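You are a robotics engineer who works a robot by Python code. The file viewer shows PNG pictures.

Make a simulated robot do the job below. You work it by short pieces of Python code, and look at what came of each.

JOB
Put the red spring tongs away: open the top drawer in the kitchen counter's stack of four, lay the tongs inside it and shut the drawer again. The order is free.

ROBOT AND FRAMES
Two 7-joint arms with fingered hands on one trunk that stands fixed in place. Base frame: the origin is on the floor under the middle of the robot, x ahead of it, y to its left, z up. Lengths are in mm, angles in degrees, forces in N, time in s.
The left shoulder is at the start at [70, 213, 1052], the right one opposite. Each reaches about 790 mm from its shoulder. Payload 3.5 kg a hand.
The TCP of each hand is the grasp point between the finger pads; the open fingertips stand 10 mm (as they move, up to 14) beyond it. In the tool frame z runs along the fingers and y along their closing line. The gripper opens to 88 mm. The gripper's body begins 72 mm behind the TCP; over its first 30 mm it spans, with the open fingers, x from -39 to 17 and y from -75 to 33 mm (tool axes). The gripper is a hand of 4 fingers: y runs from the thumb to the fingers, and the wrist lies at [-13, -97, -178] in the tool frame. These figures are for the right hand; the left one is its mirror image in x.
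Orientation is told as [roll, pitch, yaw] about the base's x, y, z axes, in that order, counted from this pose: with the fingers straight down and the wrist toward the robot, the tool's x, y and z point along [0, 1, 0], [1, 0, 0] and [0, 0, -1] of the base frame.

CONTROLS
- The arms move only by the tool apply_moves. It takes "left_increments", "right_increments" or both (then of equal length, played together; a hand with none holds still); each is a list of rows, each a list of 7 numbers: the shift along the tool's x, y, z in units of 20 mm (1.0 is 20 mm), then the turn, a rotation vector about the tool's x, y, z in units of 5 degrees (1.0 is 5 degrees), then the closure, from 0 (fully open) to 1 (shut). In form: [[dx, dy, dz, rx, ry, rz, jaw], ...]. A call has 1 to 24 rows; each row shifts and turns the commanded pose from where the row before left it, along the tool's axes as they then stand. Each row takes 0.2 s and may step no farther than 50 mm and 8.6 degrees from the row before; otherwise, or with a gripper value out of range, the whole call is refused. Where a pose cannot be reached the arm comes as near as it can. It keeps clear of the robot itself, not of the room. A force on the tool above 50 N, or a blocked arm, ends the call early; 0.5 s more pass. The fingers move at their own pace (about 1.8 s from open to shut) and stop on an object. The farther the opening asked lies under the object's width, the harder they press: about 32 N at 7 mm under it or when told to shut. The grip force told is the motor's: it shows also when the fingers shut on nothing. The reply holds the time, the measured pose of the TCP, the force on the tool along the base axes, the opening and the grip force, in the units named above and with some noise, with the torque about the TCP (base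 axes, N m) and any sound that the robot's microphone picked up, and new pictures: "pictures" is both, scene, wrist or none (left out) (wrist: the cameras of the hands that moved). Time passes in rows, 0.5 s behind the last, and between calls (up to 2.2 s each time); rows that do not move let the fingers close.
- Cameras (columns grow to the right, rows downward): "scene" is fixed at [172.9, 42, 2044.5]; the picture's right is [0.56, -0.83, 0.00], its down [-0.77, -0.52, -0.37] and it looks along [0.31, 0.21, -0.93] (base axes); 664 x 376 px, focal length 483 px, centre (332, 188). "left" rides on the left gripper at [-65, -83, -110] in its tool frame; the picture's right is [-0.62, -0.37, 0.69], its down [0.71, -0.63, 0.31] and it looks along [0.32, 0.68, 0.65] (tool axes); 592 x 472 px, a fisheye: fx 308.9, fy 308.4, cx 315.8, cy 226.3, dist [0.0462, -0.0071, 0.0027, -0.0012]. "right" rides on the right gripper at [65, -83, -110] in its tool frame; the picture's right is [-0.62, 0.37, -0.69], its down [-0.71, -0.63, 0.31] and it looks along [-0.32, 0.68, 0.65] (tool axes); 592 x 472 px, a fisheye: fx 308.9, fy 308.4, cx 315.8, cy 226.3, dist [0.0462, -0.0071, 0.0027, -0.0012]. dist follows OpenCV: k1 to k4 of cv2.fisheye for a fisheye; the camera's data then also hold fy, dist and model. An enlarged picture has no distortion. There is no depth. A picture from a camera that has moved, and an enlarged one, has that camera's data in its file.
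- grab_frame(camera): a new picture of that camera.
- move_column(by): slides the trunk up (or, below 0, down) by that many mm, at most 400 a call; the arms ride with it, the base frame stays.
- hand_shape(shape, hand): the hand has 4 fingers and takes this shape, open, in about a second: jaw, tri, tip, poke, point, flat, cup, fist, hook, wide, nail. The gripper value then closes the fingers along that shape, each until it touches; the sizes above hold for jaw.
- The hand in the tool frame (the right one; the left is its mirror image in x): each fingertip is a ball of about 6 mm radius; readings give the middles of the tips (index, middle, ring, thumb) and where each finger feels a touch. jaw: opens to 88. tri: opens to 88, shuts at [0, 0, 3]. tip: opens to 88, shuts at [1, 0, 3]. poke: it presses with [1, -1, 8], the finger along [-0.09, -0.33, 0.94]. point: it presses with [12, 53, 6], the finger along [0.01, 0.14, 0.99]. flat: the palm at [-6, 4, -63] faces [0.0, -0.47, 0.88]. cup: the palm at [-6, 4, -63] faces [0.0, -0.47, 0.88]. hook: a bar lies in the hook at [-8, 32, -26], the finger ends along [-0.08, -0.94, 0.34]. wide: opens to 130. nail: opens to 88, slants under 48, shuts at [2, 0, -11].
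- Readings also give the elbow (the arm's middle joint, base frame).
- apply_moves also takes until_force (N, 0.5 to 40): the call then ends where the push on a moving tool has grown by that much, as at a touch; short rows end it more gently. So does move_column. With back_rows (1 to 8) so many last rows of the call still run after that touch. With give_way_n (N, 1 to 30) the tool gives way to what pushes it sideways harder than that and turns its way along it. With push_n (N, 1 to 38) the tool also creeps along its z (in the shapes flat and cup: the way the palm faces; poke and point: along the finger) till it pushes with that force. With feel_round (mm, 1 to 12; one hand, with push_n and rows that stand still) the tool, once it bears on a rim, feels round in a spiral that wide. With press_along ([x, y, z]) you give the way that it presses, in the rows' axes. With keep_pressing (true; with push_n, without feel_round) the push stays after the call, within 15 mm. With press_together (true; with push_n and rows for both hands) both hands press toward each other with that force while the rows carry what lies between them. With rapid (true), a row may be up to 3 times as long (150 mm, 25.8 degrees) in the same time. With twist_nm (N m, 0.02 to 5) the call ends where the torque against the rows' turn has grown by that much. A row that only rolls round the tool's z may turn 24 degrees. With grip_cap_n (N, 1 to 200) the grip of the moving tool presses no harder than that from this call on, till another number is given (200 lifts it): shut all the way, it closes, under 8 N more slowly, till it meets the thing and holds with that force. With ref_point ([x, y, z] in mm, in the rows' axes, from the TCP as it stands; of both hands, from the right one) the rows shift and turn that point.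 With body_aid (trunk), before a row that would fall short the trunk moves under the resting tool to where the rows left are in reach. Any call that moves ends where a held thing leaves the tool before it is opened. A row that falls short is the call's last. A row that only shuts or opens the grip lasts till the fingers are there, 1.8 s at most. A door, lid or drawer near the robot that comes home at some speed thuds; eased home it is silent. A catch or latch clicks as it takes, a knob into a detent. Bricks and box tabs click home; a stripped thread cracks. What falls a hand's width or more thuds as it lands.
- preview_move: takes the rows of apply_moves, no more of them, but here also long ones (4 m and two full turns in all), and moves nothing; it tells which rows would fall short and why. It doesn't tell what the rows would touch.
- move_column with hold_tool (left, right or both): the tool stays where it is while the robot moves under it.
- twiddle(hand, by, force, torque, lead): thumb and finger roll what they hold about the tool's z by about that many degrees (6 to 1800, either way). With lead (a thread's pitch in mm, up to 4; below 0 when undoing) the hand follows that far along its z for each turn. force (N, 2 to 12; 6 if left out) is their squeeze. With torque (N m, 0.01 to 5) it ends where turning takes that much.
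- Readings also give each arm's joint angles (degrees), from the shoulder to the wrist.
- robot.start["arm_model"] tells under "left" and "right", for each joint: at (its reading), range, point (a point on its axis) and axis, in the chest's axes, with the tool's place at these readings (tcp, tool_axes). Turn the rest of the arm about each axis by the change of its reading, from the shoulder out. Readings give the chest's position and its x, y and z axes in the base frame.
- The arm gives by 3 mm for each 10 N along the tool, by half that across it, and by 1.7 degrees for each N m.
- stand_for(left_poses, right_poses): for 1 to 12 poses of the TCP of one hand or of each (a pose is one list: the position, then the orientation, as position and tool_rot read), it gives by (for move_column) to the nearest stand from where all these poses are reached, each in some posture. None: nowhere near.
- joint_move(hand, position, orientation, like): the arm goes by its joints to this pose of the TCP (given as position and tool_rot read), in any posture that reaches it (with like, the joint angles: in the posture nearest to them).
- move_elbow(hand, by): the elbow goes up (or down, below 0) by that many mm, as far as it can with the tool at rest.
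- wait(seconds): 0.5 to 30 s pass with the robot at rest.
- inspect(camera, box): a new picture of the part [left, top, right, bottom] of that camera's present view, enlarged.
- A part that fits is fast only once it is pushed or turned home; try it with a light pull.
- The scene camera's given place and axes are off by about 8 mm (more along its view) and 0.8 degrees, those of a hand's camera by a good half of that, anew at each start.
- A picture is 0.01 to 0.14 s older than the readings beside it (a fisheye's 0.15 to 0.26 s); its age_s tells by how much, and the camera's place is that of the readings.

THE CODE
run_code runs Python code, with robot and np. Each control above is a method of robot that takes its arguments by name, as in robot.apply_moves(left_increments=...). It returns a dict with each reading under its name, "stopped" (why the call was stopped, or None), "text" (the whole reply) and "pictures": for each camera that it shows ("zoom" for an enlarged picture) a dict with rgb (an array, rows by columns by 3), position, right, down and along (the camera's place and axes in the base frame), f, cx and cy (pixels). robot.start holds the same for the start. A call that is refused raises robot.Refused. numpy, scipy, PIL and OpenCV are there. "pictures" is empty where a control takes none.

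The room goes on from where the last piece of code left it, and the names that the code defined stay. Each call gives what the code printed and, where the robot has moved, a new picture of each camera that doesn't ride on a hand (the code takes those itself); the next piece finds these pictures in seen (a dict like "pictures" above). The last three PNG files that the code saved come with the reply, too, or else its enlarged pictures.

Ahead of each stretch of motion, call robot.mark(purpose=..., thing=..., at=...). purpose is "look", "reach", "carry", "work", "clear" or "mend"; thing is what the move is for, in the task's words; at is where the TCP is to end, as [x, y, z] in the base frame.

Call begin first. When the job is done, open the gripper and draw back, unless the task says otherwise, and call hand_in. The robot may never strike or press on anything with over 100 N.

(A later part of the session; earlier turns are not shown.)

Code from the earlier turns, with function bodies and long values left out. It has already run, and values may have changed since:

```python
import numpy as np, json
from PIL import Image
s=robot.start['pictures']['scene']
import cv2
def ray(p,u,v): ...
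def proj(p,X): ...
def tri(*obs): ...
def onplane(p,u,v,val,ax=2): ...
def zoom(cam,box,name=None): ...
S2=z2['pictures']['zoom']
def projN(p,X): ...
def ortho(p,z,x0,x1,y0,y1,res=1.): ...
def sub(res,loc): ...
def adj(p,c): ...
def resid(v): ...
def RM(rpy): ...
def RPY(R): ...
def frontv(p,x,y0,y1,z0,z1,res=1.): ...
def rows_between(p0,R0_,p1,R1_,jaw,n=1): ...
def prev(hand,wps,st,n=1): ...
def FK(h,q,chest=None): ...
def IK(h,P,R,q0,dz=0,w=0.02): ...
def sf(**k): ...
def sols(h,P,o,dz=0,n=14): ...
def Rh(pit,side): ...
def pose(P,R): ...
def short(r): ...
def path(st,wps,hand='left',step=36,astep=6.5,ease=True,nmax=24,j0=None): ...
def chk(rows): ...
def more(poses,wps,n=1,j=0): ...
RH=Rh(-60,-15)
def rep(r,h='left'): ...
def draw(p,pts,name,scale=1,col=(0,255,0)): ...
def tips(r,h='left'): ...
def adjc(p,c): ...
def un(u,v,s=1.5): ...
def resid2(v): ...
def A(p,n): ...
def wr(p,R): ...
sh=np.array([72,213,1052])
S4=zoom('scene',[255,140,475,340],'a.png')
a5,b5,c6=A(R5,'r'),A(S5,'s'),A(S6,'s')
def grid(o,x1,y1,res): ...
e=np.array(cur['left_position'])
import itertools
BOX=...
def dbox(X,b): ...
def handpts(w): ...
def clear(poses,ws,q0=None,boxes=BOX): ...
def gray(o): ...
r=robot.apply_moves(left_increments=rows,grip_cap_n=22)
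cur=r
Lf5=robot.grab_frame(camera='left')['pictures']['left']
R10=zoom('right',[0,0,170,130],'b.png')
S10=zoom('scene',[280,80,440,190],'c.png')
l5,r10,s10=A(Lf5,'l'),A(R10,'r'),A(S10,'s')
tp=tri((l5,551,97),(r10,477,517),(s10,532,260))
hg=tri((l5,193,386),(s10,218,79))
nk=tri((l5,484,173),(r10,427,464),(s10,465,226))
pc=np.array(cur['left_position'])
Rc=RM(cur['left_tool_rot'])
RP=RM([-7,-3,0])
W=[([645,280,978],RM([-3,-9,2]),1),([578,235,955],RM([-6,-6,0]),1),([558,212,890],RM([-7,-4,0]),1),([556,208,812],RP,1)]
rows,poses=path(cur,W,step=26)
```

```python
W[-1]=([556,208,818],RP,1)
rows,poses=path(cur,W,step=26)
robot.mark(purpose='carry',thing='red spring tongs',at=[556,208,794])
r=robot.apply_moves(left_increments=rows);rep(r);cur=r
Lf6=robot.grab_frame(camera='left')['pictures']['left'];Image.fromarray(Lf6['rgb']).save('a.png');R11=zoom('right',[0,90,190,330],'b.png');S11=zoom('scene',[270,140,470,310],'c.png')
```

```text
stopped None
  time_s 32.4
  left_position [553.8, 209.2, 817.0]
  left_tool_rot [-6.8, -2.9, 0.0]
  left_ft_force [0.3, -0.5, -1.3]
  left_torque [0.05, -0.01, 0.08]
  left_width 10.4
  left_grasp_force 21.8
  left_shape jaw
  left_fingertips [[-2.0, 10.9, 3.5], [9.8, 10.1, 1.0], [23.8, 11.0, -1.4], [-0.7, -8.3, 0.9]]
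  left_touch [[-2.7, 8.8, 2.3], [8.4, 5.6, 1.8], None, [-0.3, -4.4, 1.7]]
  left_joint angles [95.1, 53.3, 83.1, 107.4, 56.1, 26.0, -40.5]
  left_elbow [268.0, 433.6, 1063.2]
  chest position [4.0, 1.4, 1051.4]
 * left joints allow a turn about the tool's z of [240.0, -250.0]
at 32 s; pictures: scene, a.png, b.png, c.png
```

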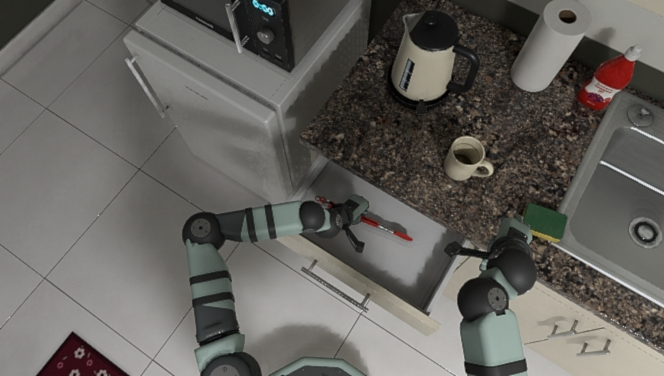

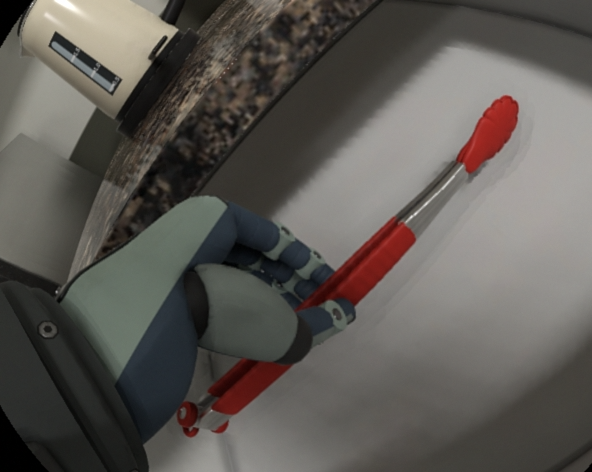

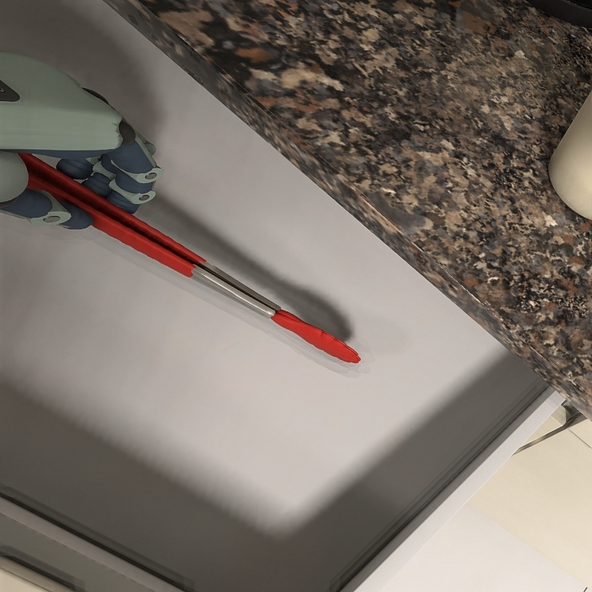

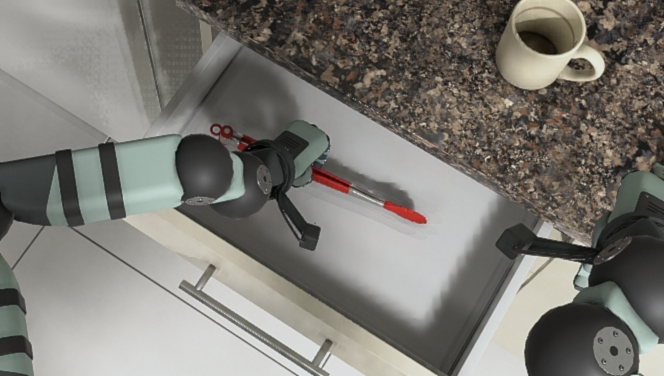

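```python
l6,r11,s11=A(Lf6,'l'),A(R11,'r'),A(S11,'s')
tp=tri((l6,512,99),(r11,359,359),(s11,427,221));hg=tri((l6,183,412),(s11,227,131));nk=tri((l6,463,165),(r11,275,315),(s11,386,205))
print(tp,hg,nk)
for z in(765,772,780): print(z,onplane(l6,234,470,z),onplane(l6,222,435,z),onplane(c6,277,311,z))
```

```text
(array([580.8,  65. , 803.1]), [0.9, 1.3, 1.6]) (array([537.7, 317. , 844.2]), [1.6, 1.6]) (array([569.3, 116.6, 809. ]), [1.0, 1.7, 2.7])
765 [516.2 388.1 765. ] [550.3 393.1 765. ] [446.5 383.7 765. ]
772 [514.5 378.6 772. ] [547.2 383.4 772. ] [445.1 381.8 772. ]
780 [512.4 367.8 780. ] [543.6 372.4 780. ] [443.4 379.7 780. ]
at 32 s; pictures: none, as the robot has not moved
```

```python
RP2=RM([-11,-3,-3])
rows,poses=path(cur,[([554,209,800],RP2,1),([554,209,783],RP2,1)],step=5,ease=False)
print(chk(rows),short(robot.preview_move(left_increments=rows)))
robot.mark(purpose='carry',thing='red spring tongs',at=[554,209,788])
r=robot.apply_moves(left_increments=rows,until_force=3);rep(r);cur=r
Lf7=robot.grab_frame(camera='left')['pictures']['left'];Image.fromarray(Lf7['rgb']).save('a.png');R12=zoom('right',[0,90,190,330],'b.png');S12=zoom('scene',[270,140,470,310],'c.png')
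```

```text
(8, np.float64(4.3), np.float64(1.9)) every row is in reach
stopped stopped in row 8 (left hand): the force on the tool changed by as much as was asked; the commanded pose now lies on the row's line, as far along as the tool got
  time_s 34.7
  left_position [554.2, 210.1, 788.1]
  left_tool_rot [-11.2, -3.0, -3.1]
  left_ft_force [0.1, 0.4, 0.1]
  left_torque [0.04, 0.01, 0.02]
  left_width 9.4
  left_grasp_force 21.9
  left_shape jaw
  left_fingertips [[-2.4, 10.7, 1.7], [8.3, 10.2, 3.0], [22.8, 9.9, -1.2], [1.6, -8.4, 2.4]]
  left_touch [[-3.5, 8.2, 2.1], [7.9, 7.5, 1.7], [21.6, 5.6, -1.1], [0.6, -3.9, 2.0]]
  left_joint angles [89.0, 56.7, 83.0, 105.7, 45.2, 22.7, -49.5]
  left_elbow [254.8, 444.3, 1042.8]
  chest position [2.4, 1.8, 1050.8]
 * left joints allow a turn about the tool's z of [230.0, -120.0]
 * stopped in row 8 (left hand) the force on the tool changed by as much as was asked; the commanded pose now lies on the row's line, as far along as the tool got
at 35 s; pictures: scene, a.png, b.png, c.png
```

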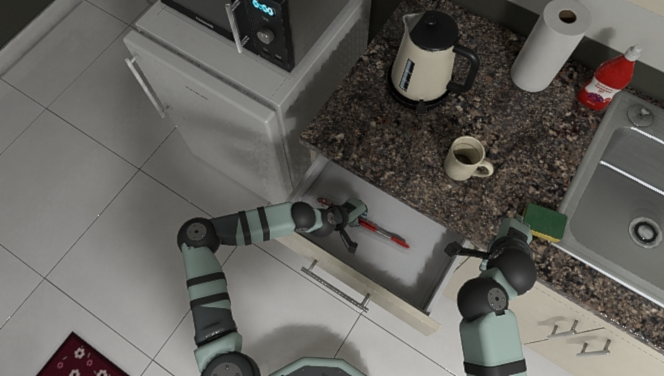

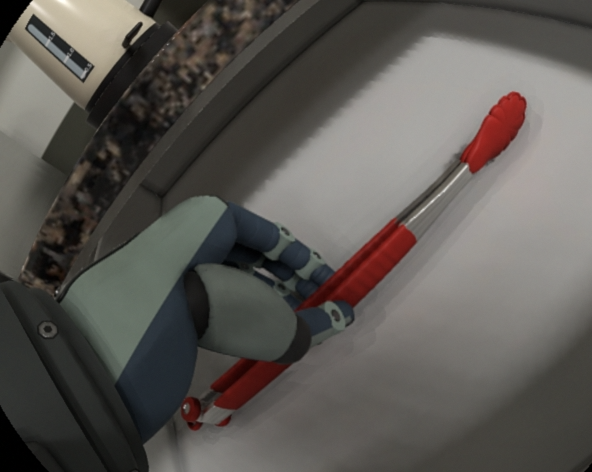

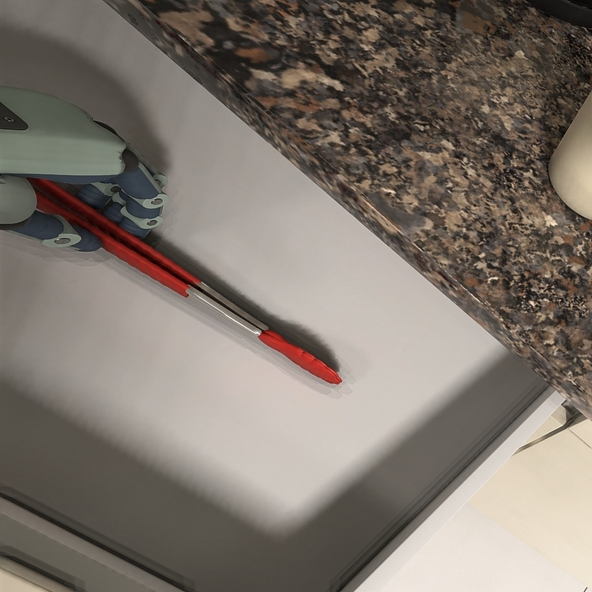

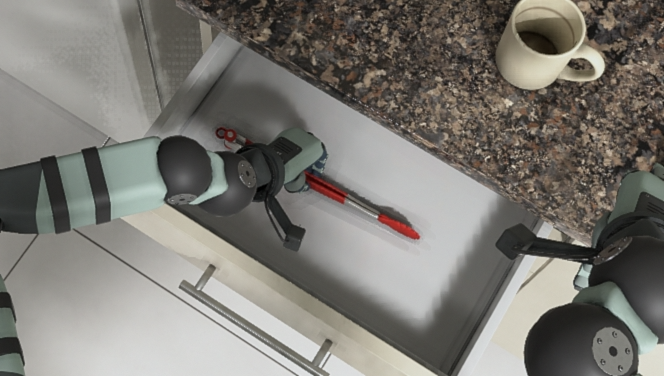

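```python
robot.mark(purpose='clear',thing='red spring tongs',at=[550,215,940])
r=robot.apply_moves(left_increments=[[0,0,0,0,0,0,0.3]]);rep(r);cur=r
Lf8=robot.grab_frame(camera='left')['pictures']['left'];Image.fromarray(Lf8['rgb']).save('a.png');R13=zoom('right',[0,90,190,330],'b.png');S13=zoom('scene',[270,140,470,310],'c.png')
```

```text
stopped None
  time_s 37.4
  left_position [553.7, 210.3, 786.4]
  left_tool_rot [-11.3, -3.0, -3.1]
  left_ft_force [0.9, 1.3, -0.3]
  left_mean force [-0.02, 0.01, 0.26]
  left_torque [-0.04, -0.01, 0.03]
  left_width 61.6
  left_grasp_force 0.1
  left_shape jaw
  left_fingertips [[-4.4, 36.4, 2.2], [8.9, 37.3, 3.5], [23.6, 36.7, 0.4], [0.4, -37.6, 3.3]]
  left_joint angles [89.1, 56.7, 83.0, 105.5, 45.1, 22.6, -49.6]
  left_elbow [254.8, 444.3, 1042.8]
  chest position [2.5, 1.7, 1050.8]
 * left joints allow a turn about the tool's z of [230.0, -120.0]
at 37 s; pictures: scene, a.png, b.png, c.png
```

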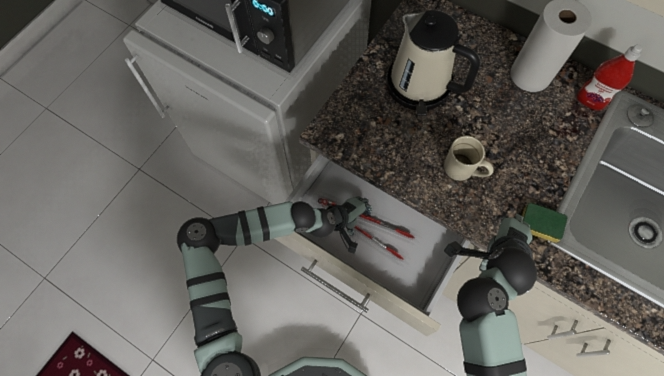

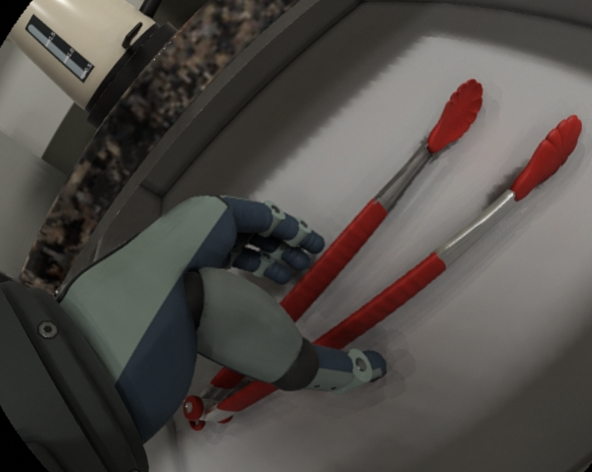

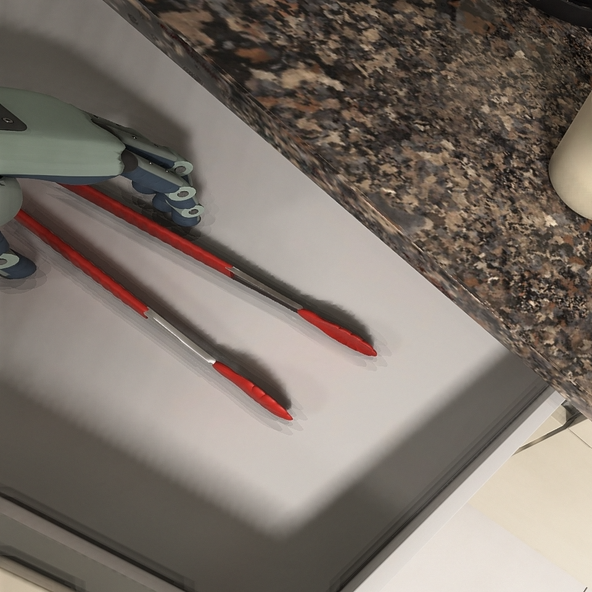

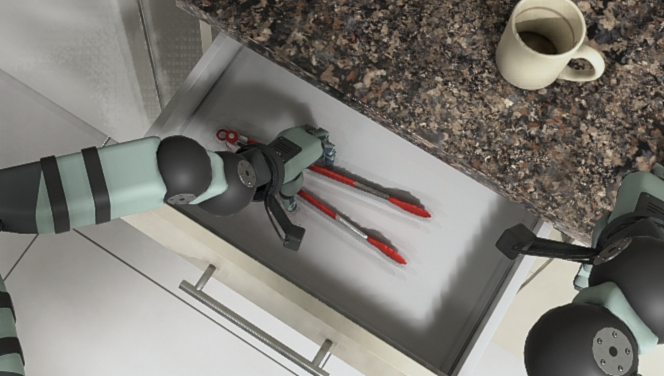

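```python
print('bar now',tri((A(S13,'s'),182,284),(A(S4,'s'),214,241)) if False else onplane(A(S13,'s'),182,284,803),onplane(A(S4,'s'),214,241,803))
pc=np.array(cur['left_position']);Rc=RM(cur['left_tool_rot'])
up,pup=path(cur,[(pc+[-1,3,35],Rc,0.3),([545,222,880],RM([-12,-7,-2]),0.35)],step=26,j0=0.3)
def wayback(dy,sd,pt):
    return [(pc+[-1,3,35],Rc,0.3),([540,224,885],RM([-13,-9,-2]),0.38),([480,173+dy*.85,938],Rh(-30,sd+14),0.48),(e+[38,dy,140],Rh(pt+10,sd+5),0.5),(e+[-24,dy*.85,95],Rh(pt,sd),0.5),(e+[-31,dy*.45,40],Rh(-60,(sd-15)/2),0.5),([342,174,811],RH,0.5)]
for dy,sd,pt in itertools.product((70,100,120),(-32,-40),(-52,-60)):
    rows,poses=path(cur,wayback(dy,sd,pt),step=40,astep=7.4,nmax=21,j0=0.3)
    t=short(robot.preview_move(left_increments=rows+more(poses,[([366,173,803],RH),([500,173,803],RH),([633,173,803],RH)])))
    print(dy,sd,pt,chk(rows),int(min(np.linalg.norm(wr(*p)-sh) for p in poses)),t[27:150] if 'short' in t else t)
```

```text
bar now [360.7 266.4 803. ] [361.1 266.6 803. ]
70 -32 -52 (15, np.float64(39.9), np.float64(7.6)) 205  row 8, 9, 10, 11, 12, 13, 14, 15, 16, 17 (row 8: joint 4 at its end (1 is at the shoulder); short by 15.0 mm and 3.0 degre
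70 -32 -60 (16, np.float64(39.7), np.float64(7.5)) 217  row 8, 9, 10, 11, 12, 13, 14, 15, 16, 17, 18 (row 8: joint 4 at its end (1 is at the shoulder); short by 4.0 mm and 1.0 de
70 -40 -52 (17, np.float64(41.3), np.float64(7.4)) 231  row 10, 11, 12, 13, 14, 15, 16, 17, 18 (row 10: joint 4 at its end (1 is at the shoulder); short by 20.0 mm and 3.0 degree
70 -40 -60 (17, np.float64(42.8), np.float64(8.3)) 240 every row is in reach
100 -32 -52 (16, np.float64(40.1), np.float64(7.1)) 226  row 10, 11, 12, 13, 14, 15, 16, 17, 18 (row 10: joint 4 at its end (1 is at the shoulder); short by 34.0 mm and 6.0 degree
100 -32 -60 (17, np.float64(40.9), np.float64(7.1)) 234  row 11 (row 11: joint 4 at its end (1 is at the shoulder); short by 20.0 mm and 4.0 degrees; another posture of the arm re
100 -40 -52 (17, np.float64(41.2), np.float64(7.4)) 250  row 20 (row 20: joint 1, 2 at its end (1 is at the shoulder); short by 128.0 mm and 0.0 degrees; another posture of the ar
100 -40 -60 (17, np.float64(42.9), np.float64(8.3)) 253 every row is in reach
120 -32 -52 (16, np.float64(40.3), np.float64(7.4)) 238  row 19 (row 19: joint 1, 2 at its end (1 is at the shoulder); short by 128.0 mm and 0.0 degrees; another posture of the ar
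120 -32 -60 (17, np.float64(41.6), np.float64(7.3)) 248  row 20 (row 20: joint 1, 2 at its end (1 is at the shoulder); short by 129.0 mm and 0.0 degrees; another posture of the ar
120 -40 -52 (17, np.float64(41.2), np.float64(7.4)) 253  row 20 (row 20: joint 1, 2 at its end (1 is at the shoulder); short by 129.0 mm and 0.0 degrees; another posture of the ar
120 -40 -60 (18, np.float64(38.5), np.float64(7.7)) 253  row 21 (row 21: joint 1, 2 at its end (1 is at the shoulder); short by 129.0 mm and 0.0 degrees; another posture of the ar
at 37 s; pictures: scene
```

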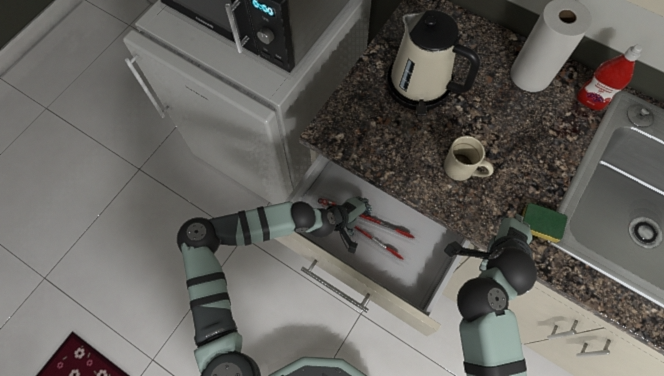

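```python
for dy,sd,pt in itertools.product((70,85,100),(-40,-44),(-60,-65)):
    rows,poses=path(cur,wayback(dy,sd,pt),step=36,astep=6.8,nmax=20,j0=0.3)
    t=short(robot.preview_move(left_increments=rows+more(poses,[([366,173,803],RH),([450,173,803],RH),([540,173,803],RH),([633,173,803],RH)])))
    print(dy,sd,pt,chk(rows),int(min(np.linalg.norm(wr(*p)-sh) for p in poses)),t[27:150] if 'short' in t else t)
rows,poses=path(cur,wayback(85,-40,-62),step=36,astep=6.8,nmax=20,j0=0.3)
clear(poses,[88*(1-r_[6]) for r_ in rows],np.array(cur['left_joint angles']))
```

```text
70 -40 -60 (19, np.float64(38.0), np.float64(7.3)) 240 every row is in reach
70 -40 -65 (20, np.float64(38.6), np.float64(7.2)) 247 every row is in reach
70 -44 -60 (20, np.float64(35.8), np.float64(7.3)) 252 every row is in reach
70 -44 -65 (20, np.float64(39.1), np.float64(7.5)) 252 every row is in reach
85 -40 -60 (19, np.float64(38.0), np.float64(7.4)) 249 every row is in reach
85 -40 -65 (20, np.float64(38.6), np.float64(7.2)) 252 every row is in reach
85 -44 -60 (20, np.float64(35.8), np.float64(7.3)) 253 every row is in reach
85 -44 -65 (20, np.float64(39.1), np.float64(7.5)) 252 every row is in reach
100 -40 -60 (19, np.float64(37.9), np.float64(7.4)) 253 every row is in reach
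100 -40 -65 (20, np.float64(38.6), np.float64(7.2)) 252 every row is in reach
100 -44 -60 (20, np.float64(35.8), np.float64(7.3)) 253 every row is in reach
100 -44 -65 (20, np.float64(39.2), np.float64(7.5)) 252 every row is in reach
[554. 211. 798.] 35 ('cam', 'front') q [ 90.  57.  83. 106.  47.  22. -49.] elbow [ 254.  444. 1049.] forearm 42 front err 0.0
[553. 213. 823.] 31 ('pipi', 'counter') q [ 93.  58.  85. 107.  51.  20. -47.] elbow [ 252.  446. 1060.] forearm 66 front err 0.0
[548. 219. 858.] 27 ('pip', 'counter') q [ 97.  60.  87. 111.  54.  19. -44.] elbow [ 240.  454. 1071.] forearm 94 front err 0.0
[539. 224. 886.] 38 ('pip', 'counter') q [ 99.  65.  89. 116.  54.  20. -43.] elbow [ 220.  467. 1075.] forearm 112 front err 0.0
[528. 230. 906.] 56 ('pip', 'counter') q [ 99.  71.  90. 121.  50.  21. -44.] elbow [ 193.  481. 1072.] forearm 119 front err 0.0
[512. 236. 923.] 68 ('thumb', 'boxf') q [ 98.  79.  90. 127.  42.  21. -47.] elbow [ 156.  496. 1064.] forearm 122 front err 0.0
[494. 241. 935.] 61 ('thumb', 'front') q [ 96.  87.  89. 132.  31.  21. -53.] elbow [ 114.  505. 1056.] forearm 121 front err 0.0
[477. 246. 938.] 52 ('thumb', 'front') q [ 93.  94.  85. 136.  17.  20. -62.] elbow [  77.  509. 1050.] forearm 117 front err 0.0
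[459. 251. 938.] 42 ('thumb', 'front') q [ 90. 100.  78. 139.   1.  16. -73.] elbow [  45.  508. 1046.] forearm 114 front err 0.0
[440. 255. 938.] 36 ('thumb', 'front') q [ 88. 105.  70. 140. -12.  10. -83.] elbow [  21.  504. 1044.] forearm 115 front err 0.0
[419. 258. 937.] 33 ('thumb', 'front') q [ 86. 108.  62. 141. -23.   1. -91.] elbow [   3.  501. 1042.] forearm 120 front err 0.0
[395. 258. 934.] 34 ('thumb', 'front') q [ 85. 110.  55. 141. -32.  -8. -98.] elbow [ -11.  497. 1041.] forearm 131 front err 0.0
[363. 253. 915.] 44 ('thumb', 'front') q [  85.  109.   41.  140.  -43.  -20. -106.] elbow [ -12.  497. 1037.] forearm 149 front err 0.0
[344. 245. 890.] 38 ('ring', 'front') q [  87.  104.   27.  137.  -53.  -26. -111.] elbow [  10.  502. 1029.] forearm 152 bar err 0.0
[339. 231. 862.] 29 ('ring', 'front') q [  74.   87.   22.  137.  -76.  -21. -120.] elbow [  88.  506. 1019.] forearm 149 bar err 0.0
[337. 212. 837.] 21 ('thumb', 'bar') q [  42.   77.   46.  139.  -84.  -16. -135.] elbow [113. 495. 974.] forearm 150 bar err 0.0
[338. 195. 822.] 20 ('thumb', 'bar') q [  21.   70.   68.  140.  -84.  -12. -148.] elbow [103. 481. 931.] forearm 153 bar err 0.0
[340. 181. 813.] 16 ('ring', 'bar') q [  11.   64.   77.  140.  -84.  -10. -157.] elbow [ 94. 465. 899.] forearm 155 bar err 0.0
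[342. 174. 811.] 14 ('ring', 'bar') q [   8.   61.   81.  140.  -84.   -9. -161.] elbow [ 90. 456. 884.] forearm 155 bar err 0.0
at 37 s; pictures: scene
```

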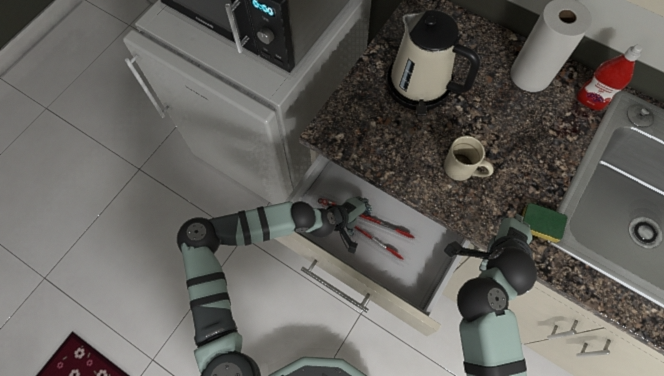

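```python
WB=wayback(80,-42,-62)
rows,poses=path(cur,WB[:2],step=32,j0=0.3)
rows2,poses2=path({'left_position':poses[-1][0],'left_tool_rot':RPY(poses[-1][1])},WB[2:],step=36,astep=6.8,nmax=18,j0=0.38)
t=short(robot.preview_move(left_increments=more([(pc,Rc)],[(w[0],w[1]) for w in WB[:2]])+rows2+more(poses2,[([366,173,803],RH),([450,173,803],RH),([540,173,803],RH),([633,173,803],RH)])))
print(chk(rows),chk(rows2),t)
if 'every row' in t:
    robot.mark(purpose='clear',thing='red spring tongs',at=[540,224,885])
    r=robot.apply_moves(left_increments=rows);rep(r);cur=r
    rows2,poses2=path(cur,WB[2:],step=36,astep=6.8,nmax=19,j0=0.38)
    t=short(robot.preview_move(left_increments=rows2+more(poses2,[([366,173,803],RH),([450,173,803],RH),([540,173,803],RH),([633,173,803],RH)])));print(chk(rows2),t)
    if 'every row' in t and r['stopped'] is None:
        robot.mark(purpose='reach',thing='top drawer handle',at=[365,173,803])
        r=robot.apply_moves(left_increments=rows2);rep(r);cur=r
Lf9=robot.grab_frame(camera='left')['pictures']['left'];Image.fromarray(Lf9['rgb']).save('a.png');S14=zoom('scene',[255,140,475,340],'c.png')
```

```text
(6, np.float64(24.0), np.float64(2.4)) (17, np.float64(37.1), np.float64(6.9)) every row is in reach
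stopped None
  time_s 39.0
  left_position [541.3, 222.3, 886.2]
  left_tool_rot [-12.6, -8.8, -2.1]
  left_ft_force [-0.1, 0.9, 0.1]
  left_torque [0.01, 0.02, 0.01]
  left_width 54.7
  left_grasp_force 0.1
  left_shape jaw
  left_fingertips [[-4.7, 32.9, 3.6], [9.9, 33.0, 2.3], [22.8, 33.7, 0.3], [1.2, -33.7, 2.8]]
  left_joint angles [101.2, 63.5, 86.6, 114.9, 54.2, 19.5, -42.4]
  left_elbow [224.0, 462.6, 1076.0]
  chest position [2.4, 1.8, 1050.8]
 * left joints allow a turn about the tool's z of [220.0, -240.0]
(17, np.float64(37.4), np.float64(6.9)) every row is in reach
stopped None
  time_s 43.0
  left_position [341.1, 176.0, 810.2]
  left_tool_rot [-15.5, -59.8, 0.6]
  left_ft_force [-0.2, 0.1, -0.1]
  left_torque [-0.02, 0.02, 0.03]
  left_width 44.9
  left_grasp_force 0.0
  left_shape jaw
  left_fingertips [[-4.4, 27.8, 2.9], [9.0, 27.8, 2.5], [22.6, 28.6, 0.8], [0.1, -28.5, 2.7]]
  left_joint angles [8.0, 60.7, 81.3, 140.4, -83.9, -8.7, -161.6]
  left_elbow [88.2, 458.2, 879.8]
  chest position [1.1, 1.4, 1049.4]
 * left joints allow a turn about the tool's z of [30.0, -30.0]
at 43 s; pictures: scene, a.png, c.png
```

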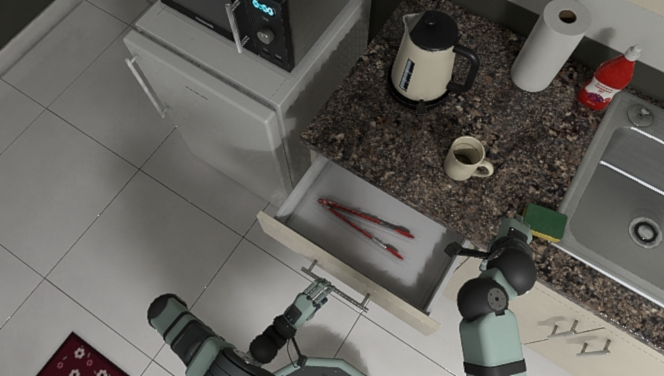

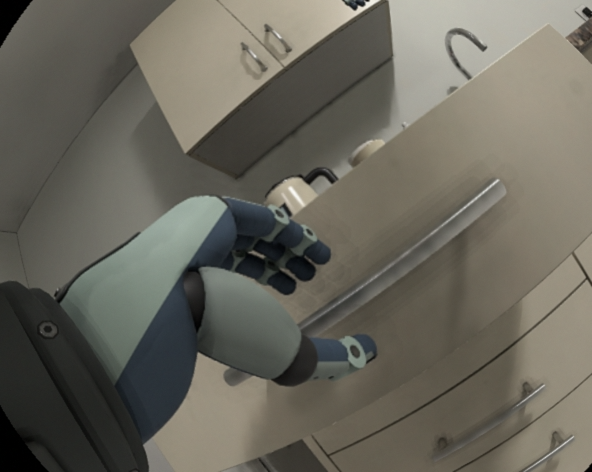

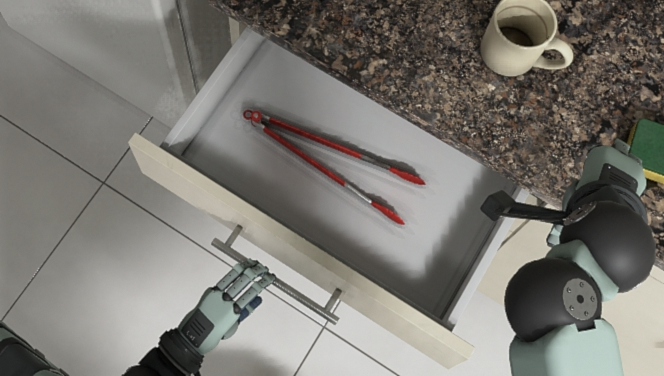

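```python
rows,poses=path(cur,[([366,174,801.5],RH,0.5)],step=14,ease=False)
rows+=[[0,0,0,0,0,0,1.0]]
robot.mark(purpose='reach',thing='top drawer handle',at=[366,174,801.5])
r=robot.apply_moves(left_increments=rows,grip_cap_n=32);rep(r);cur=r
p0=np.array(cur['left_position']);Rc=RM(cur['left_tool_rot'])
steps=[4,9,15,20,22,22,22,22,22,22,21,18,14,9,6];print(sum(steps))
dv=Rc.T@np.array([1,0,0.])
rows=[[float(x) for x in dv*s_/20]+[0,0,0,1.0] for s_ in steps]
t=short(robot.preview_move(left_increments=rows));print(t)
if 'every row' in t and r['stopped'] is None and r['left_grasp_force']>15:
    robot.mark(purpose='work',thing='top drawer',at=[634,174,float(p0[2])])
    r=robot.apply_moves(left_increments=rows,give_way_n=10);rep(r);cur=r
Lf10=robot.grab_frame(camera='left')['pictures']['left'];Image.fromarray(Lf10['rgb']).save('a.png');S15=zoom('scene',[300,150,460,280],'c.png')
```

```text
stopped None
  time_s 45.9
  left_position [369.4, 172.0, 798.5]
  left_tool_rot [-14.9, -59.8, 0.0]
  left_ft_force [1.7, -0.4, -2.6]
  left_torque [-0.04, -0.09, 0.04]
  left_width 0.6
  left_grasp_force 31.7
  left_shape jaw
  left_fingertips [[-3.3, 4.8, 3.2], [8.1, 0.9, 0.2], [23.5, 0.0, -0.6], [0.3, -3.1, 1.1]]
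  left_touch [[-3.9, 4.6, -4.1], None, None, [0.0, -2.3, -5.4]]
  left_joint angles [6.0, 59.0, 91.1, 135.3, -78.2, -4.0, -157.8]
  left_elbow [88.4, 450.7, 877.7]
  chest position [2.5, 1.3, 1051.4]
 * left joints allow a turn about the tool's z of [40.0, -50.0]
248
every row is in reach
stopped None
  time_s 49.3
  left_position [614.3, 172.4, 798.7]
  left_tool_rot [-14.9, -59.8, 0.0]
  left_ft_force [-2.9, 2.4, -6.0]
  left_torque [-0.06, -0.12, 0.0]
  left_width 0.0
  left_grasp_force 32.2
  left_shape jaw
  left_fingertips [[-5.0, 3.3, 2.1], [6.6, 0.3, -0.4], [23.5, 0.0, -0.6], [-1.4, -3.2, 1.2]]
  left_touch [[-4.2, 7.8, -8.4], None, None, [-1.7, -3.3, -4.7]]
  left_joint angles [40.2, 45.7, 99.5, 94.9, -49.6, 15.7, -122.1]
  left_elbow [219.0, 405.6, 883.4]
  chest position [3.9, 2.3, 1050.5]
 * left joints allow a turn about the tool's z of [180.0, -100.0]
at 49 s; pictures: scene, a.png, c.png
```

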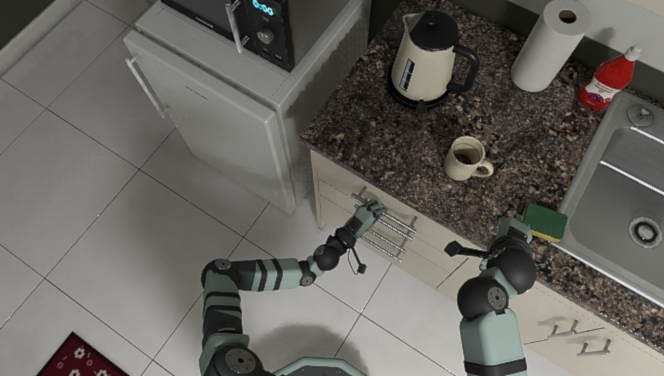

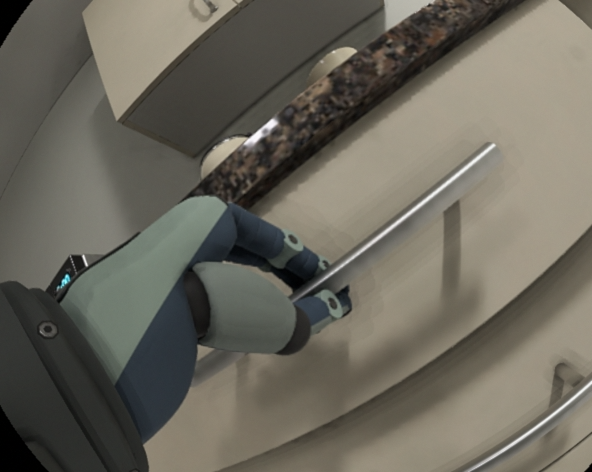

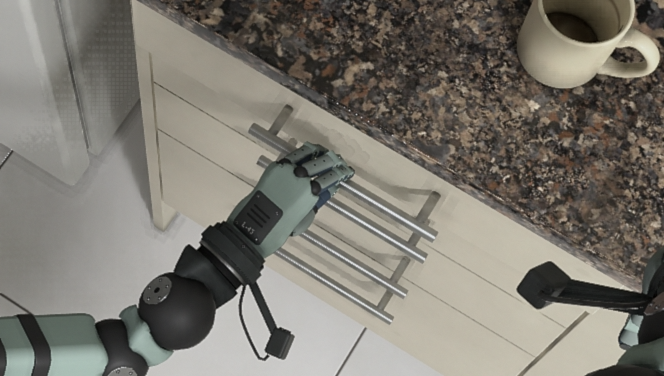

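```python
Rc=RM(cur['left_tool_rot']);dv=Rc.T@np.array([1,0,0.])
rows=[[float(x) for x in dv*s_/20]+[0,0,0,1.0] for s_ in [4,5,5,4,3,3,2,2]]
robot.mark(purpose='work',thing='top drawer',at=[637,172.4,798.7])
r=robot.apply_moves(left_increments=rows,until_force=8);rep(r);cur=r
Lf11=robot.grab_frame(camera='left')['pictures']['left'];Image.fromarray(Lf11['rgb']).save('a.png');S16=zoom('scene',[300,150,460,280],'c.png')
Image.fromarray((S16['rgb']//2+S2['rgb']//2)).save('b.png')
```

```text
stopped None
  time_s 51.2
  left_position [640.4, 173.4, 798.1]
  left_tool_rot [-15.1, -60.0, 0.2]
  left_ft_force [-7.7, 3.5, -10.1]
  left_torque [-0.07, -0.17, 0.01]
  left_width 0.0
  left_grasp_force 31.9
  left_shape jaw
  left_fingertips [[-4.8, 2.0, 2.0], [7.2, -0.8, 0.0], [23.5, 0.0, -0.6], [-0.4, -4.1, 1.4]]
  left_touch [[-3.6, 8.2, -9.1], None, None, [-1.0, -4.2, -4.7]]
  left_joint angles [43.0, 42.8, 99.7, 88.5, -46.6, 14.6, -118.5]
  left_elbow [236.1, 390.9, 882.8]
  chest position [3.6, 2.5, 1050.4]
 * left joints allow a turn about the tool's z of [190.0, -150.0]
 * heard click
at 51 s; pictures: scene, a.png, c.png, b.png
```

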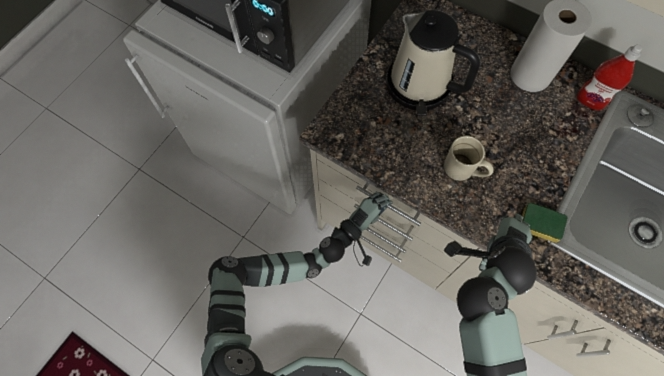

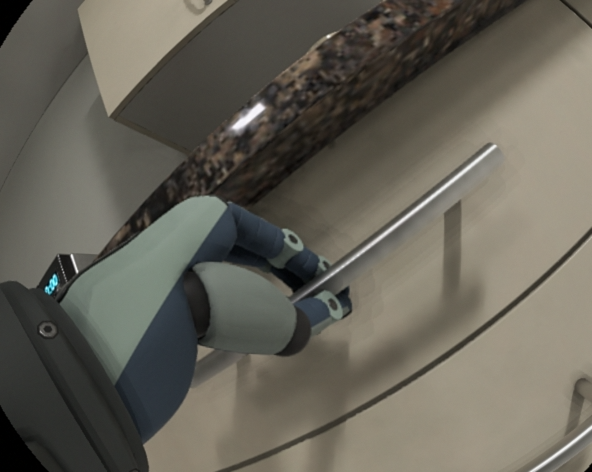

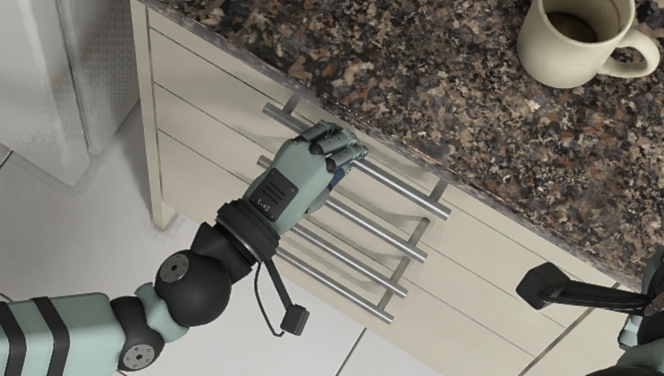

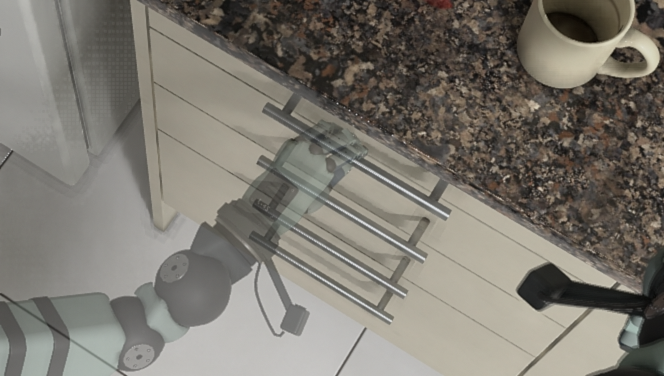

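```python
pc=np.array(cur['left_position']);Rc=RM(cur['left_tool_rot'])
zdir=np.array([0.866,0,-0.5])
rows,poses=path(cur,[(pc-zdir*8,Rc,0.6),(pc-zdir*22,Rc,0.5),([580,178,814],Rc,0.42),([505,195,835],Rc,0.0)],step=20,j0=0.72)
rows=[[0,0,0,0,0,0,0.72]]+rows+[[0,0,0,0,0,0,0.0]]
print(chk(rows),[ (p.round().tolist(),round(r_[6],2)) for (p,_),r_ in zip(poses,rows[1:])])
t=short(robot.preview_move(left_increments=rows));print(t)
if 'every row' in t:
    robot.mark(purpose='clear',thing='top drawer handle',at=[505,195,835])
    r=robot.apply_moves(left_increments=rows);rep(r);cur=r
Lf12=robot.grab_frame(camera='left')['pictures']['left'];Image.fromarray(Lf12['rgb']).save('a.png');S17=zoom('scene',[300,150,460,280])
Image.fromarray((S17['rgb']//2+S2['rgb']//2)).save('b.png')
Sf=robot.grab_frame(camera='scene')['pictures']['scene'];Image.fromarray(cv2.resize(Sf['rgb']//2+s['rgb']//2,None,fx=1.6,fy=1.6)).save('c.png')
```

```text
(12, np.float64(17.9), np.float64(0.0)) [([635.0, 173.0, 801.0], 0.62), ([624.0, 173.0, 808.0], 0.51), ([607.0, 174.0, 811.0], 0.47), ([589.0, 177.0, 813.0], 0.44), ([572.0, 179.0, 815.0], 0.4), ([556.0, 182.0, 819.0], 0.33), ([539.0, 186.0, 823.0], 0.24), ([523.0, 190.0, 828.0], 0.14), ([511.0, 193.0, 833.0], 0.04), ([505.0, 195.0, 835.0], 0.0)]
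every row is in reach
stopped None
  time_s 56.2
  left_position [508.7, 193.3, 839.9]
  left_tool_rot [-15.0, -60.1, -0.4]
  left_ft_force [0.4, -0.2, -0.1]
  left_torque [-0.02, 0.02, 0.02]
  left_width 82.0
  left_grasp_force 0.0
  left_shape jaw
  left_fingertips [[-5.2, 48.8, 1.3], [9.5, 49.5, 2.8], [22.4, 50.8, -0.4], [0.2, -48.8, 0.9]]
  left_joint angles [34.1, 61.6, 94.4, 123.0, -62.0, 18.0, -134.9]
  left_elbow [163.1, 459.2, 914.8]
  chest position [1.8, 1.6, 1050.8]
 * left joints allow a turn about the tool's z of [80.0, -70.0]
at 56 s; pictures: scene, a.png, b.png, c.png
```

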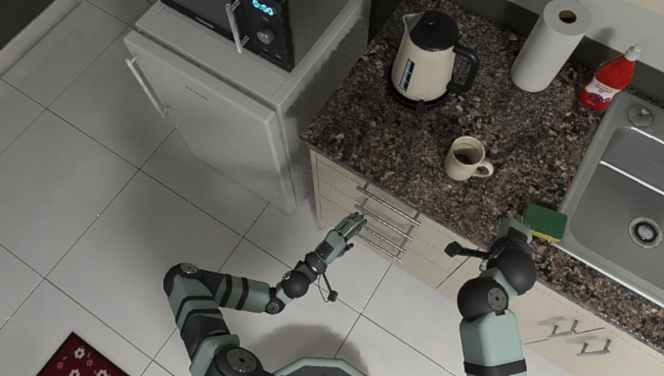

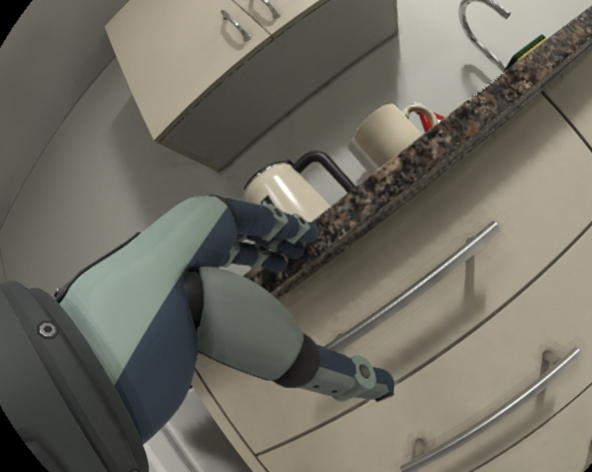

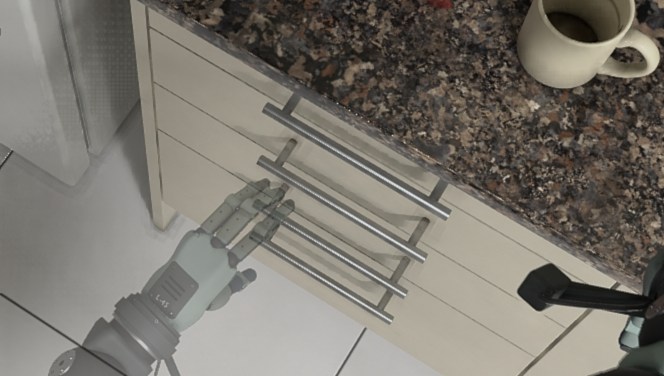

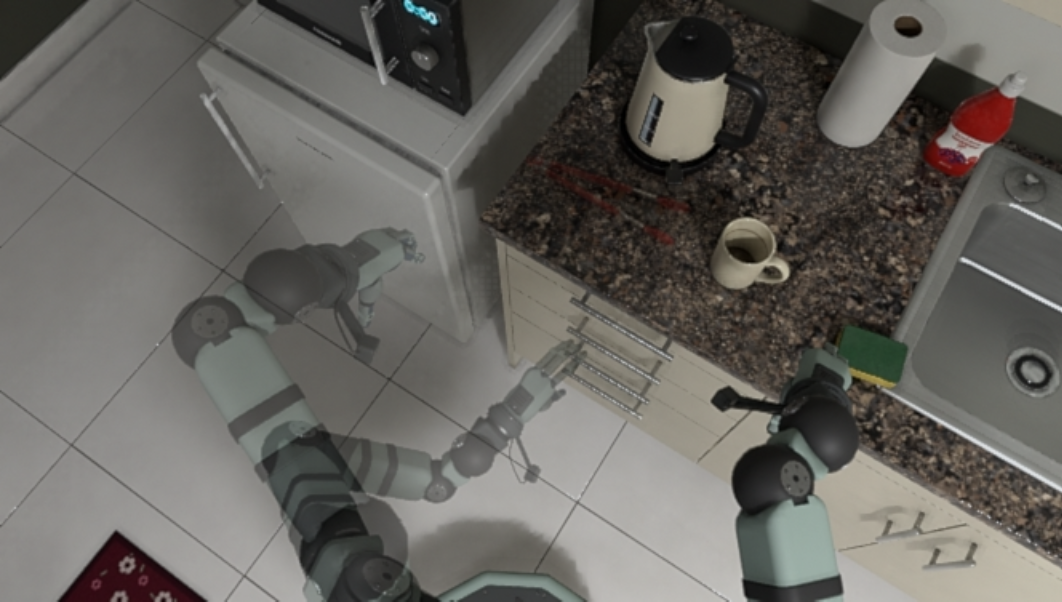

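Request:
hand_in()

```text
Handed in.
```

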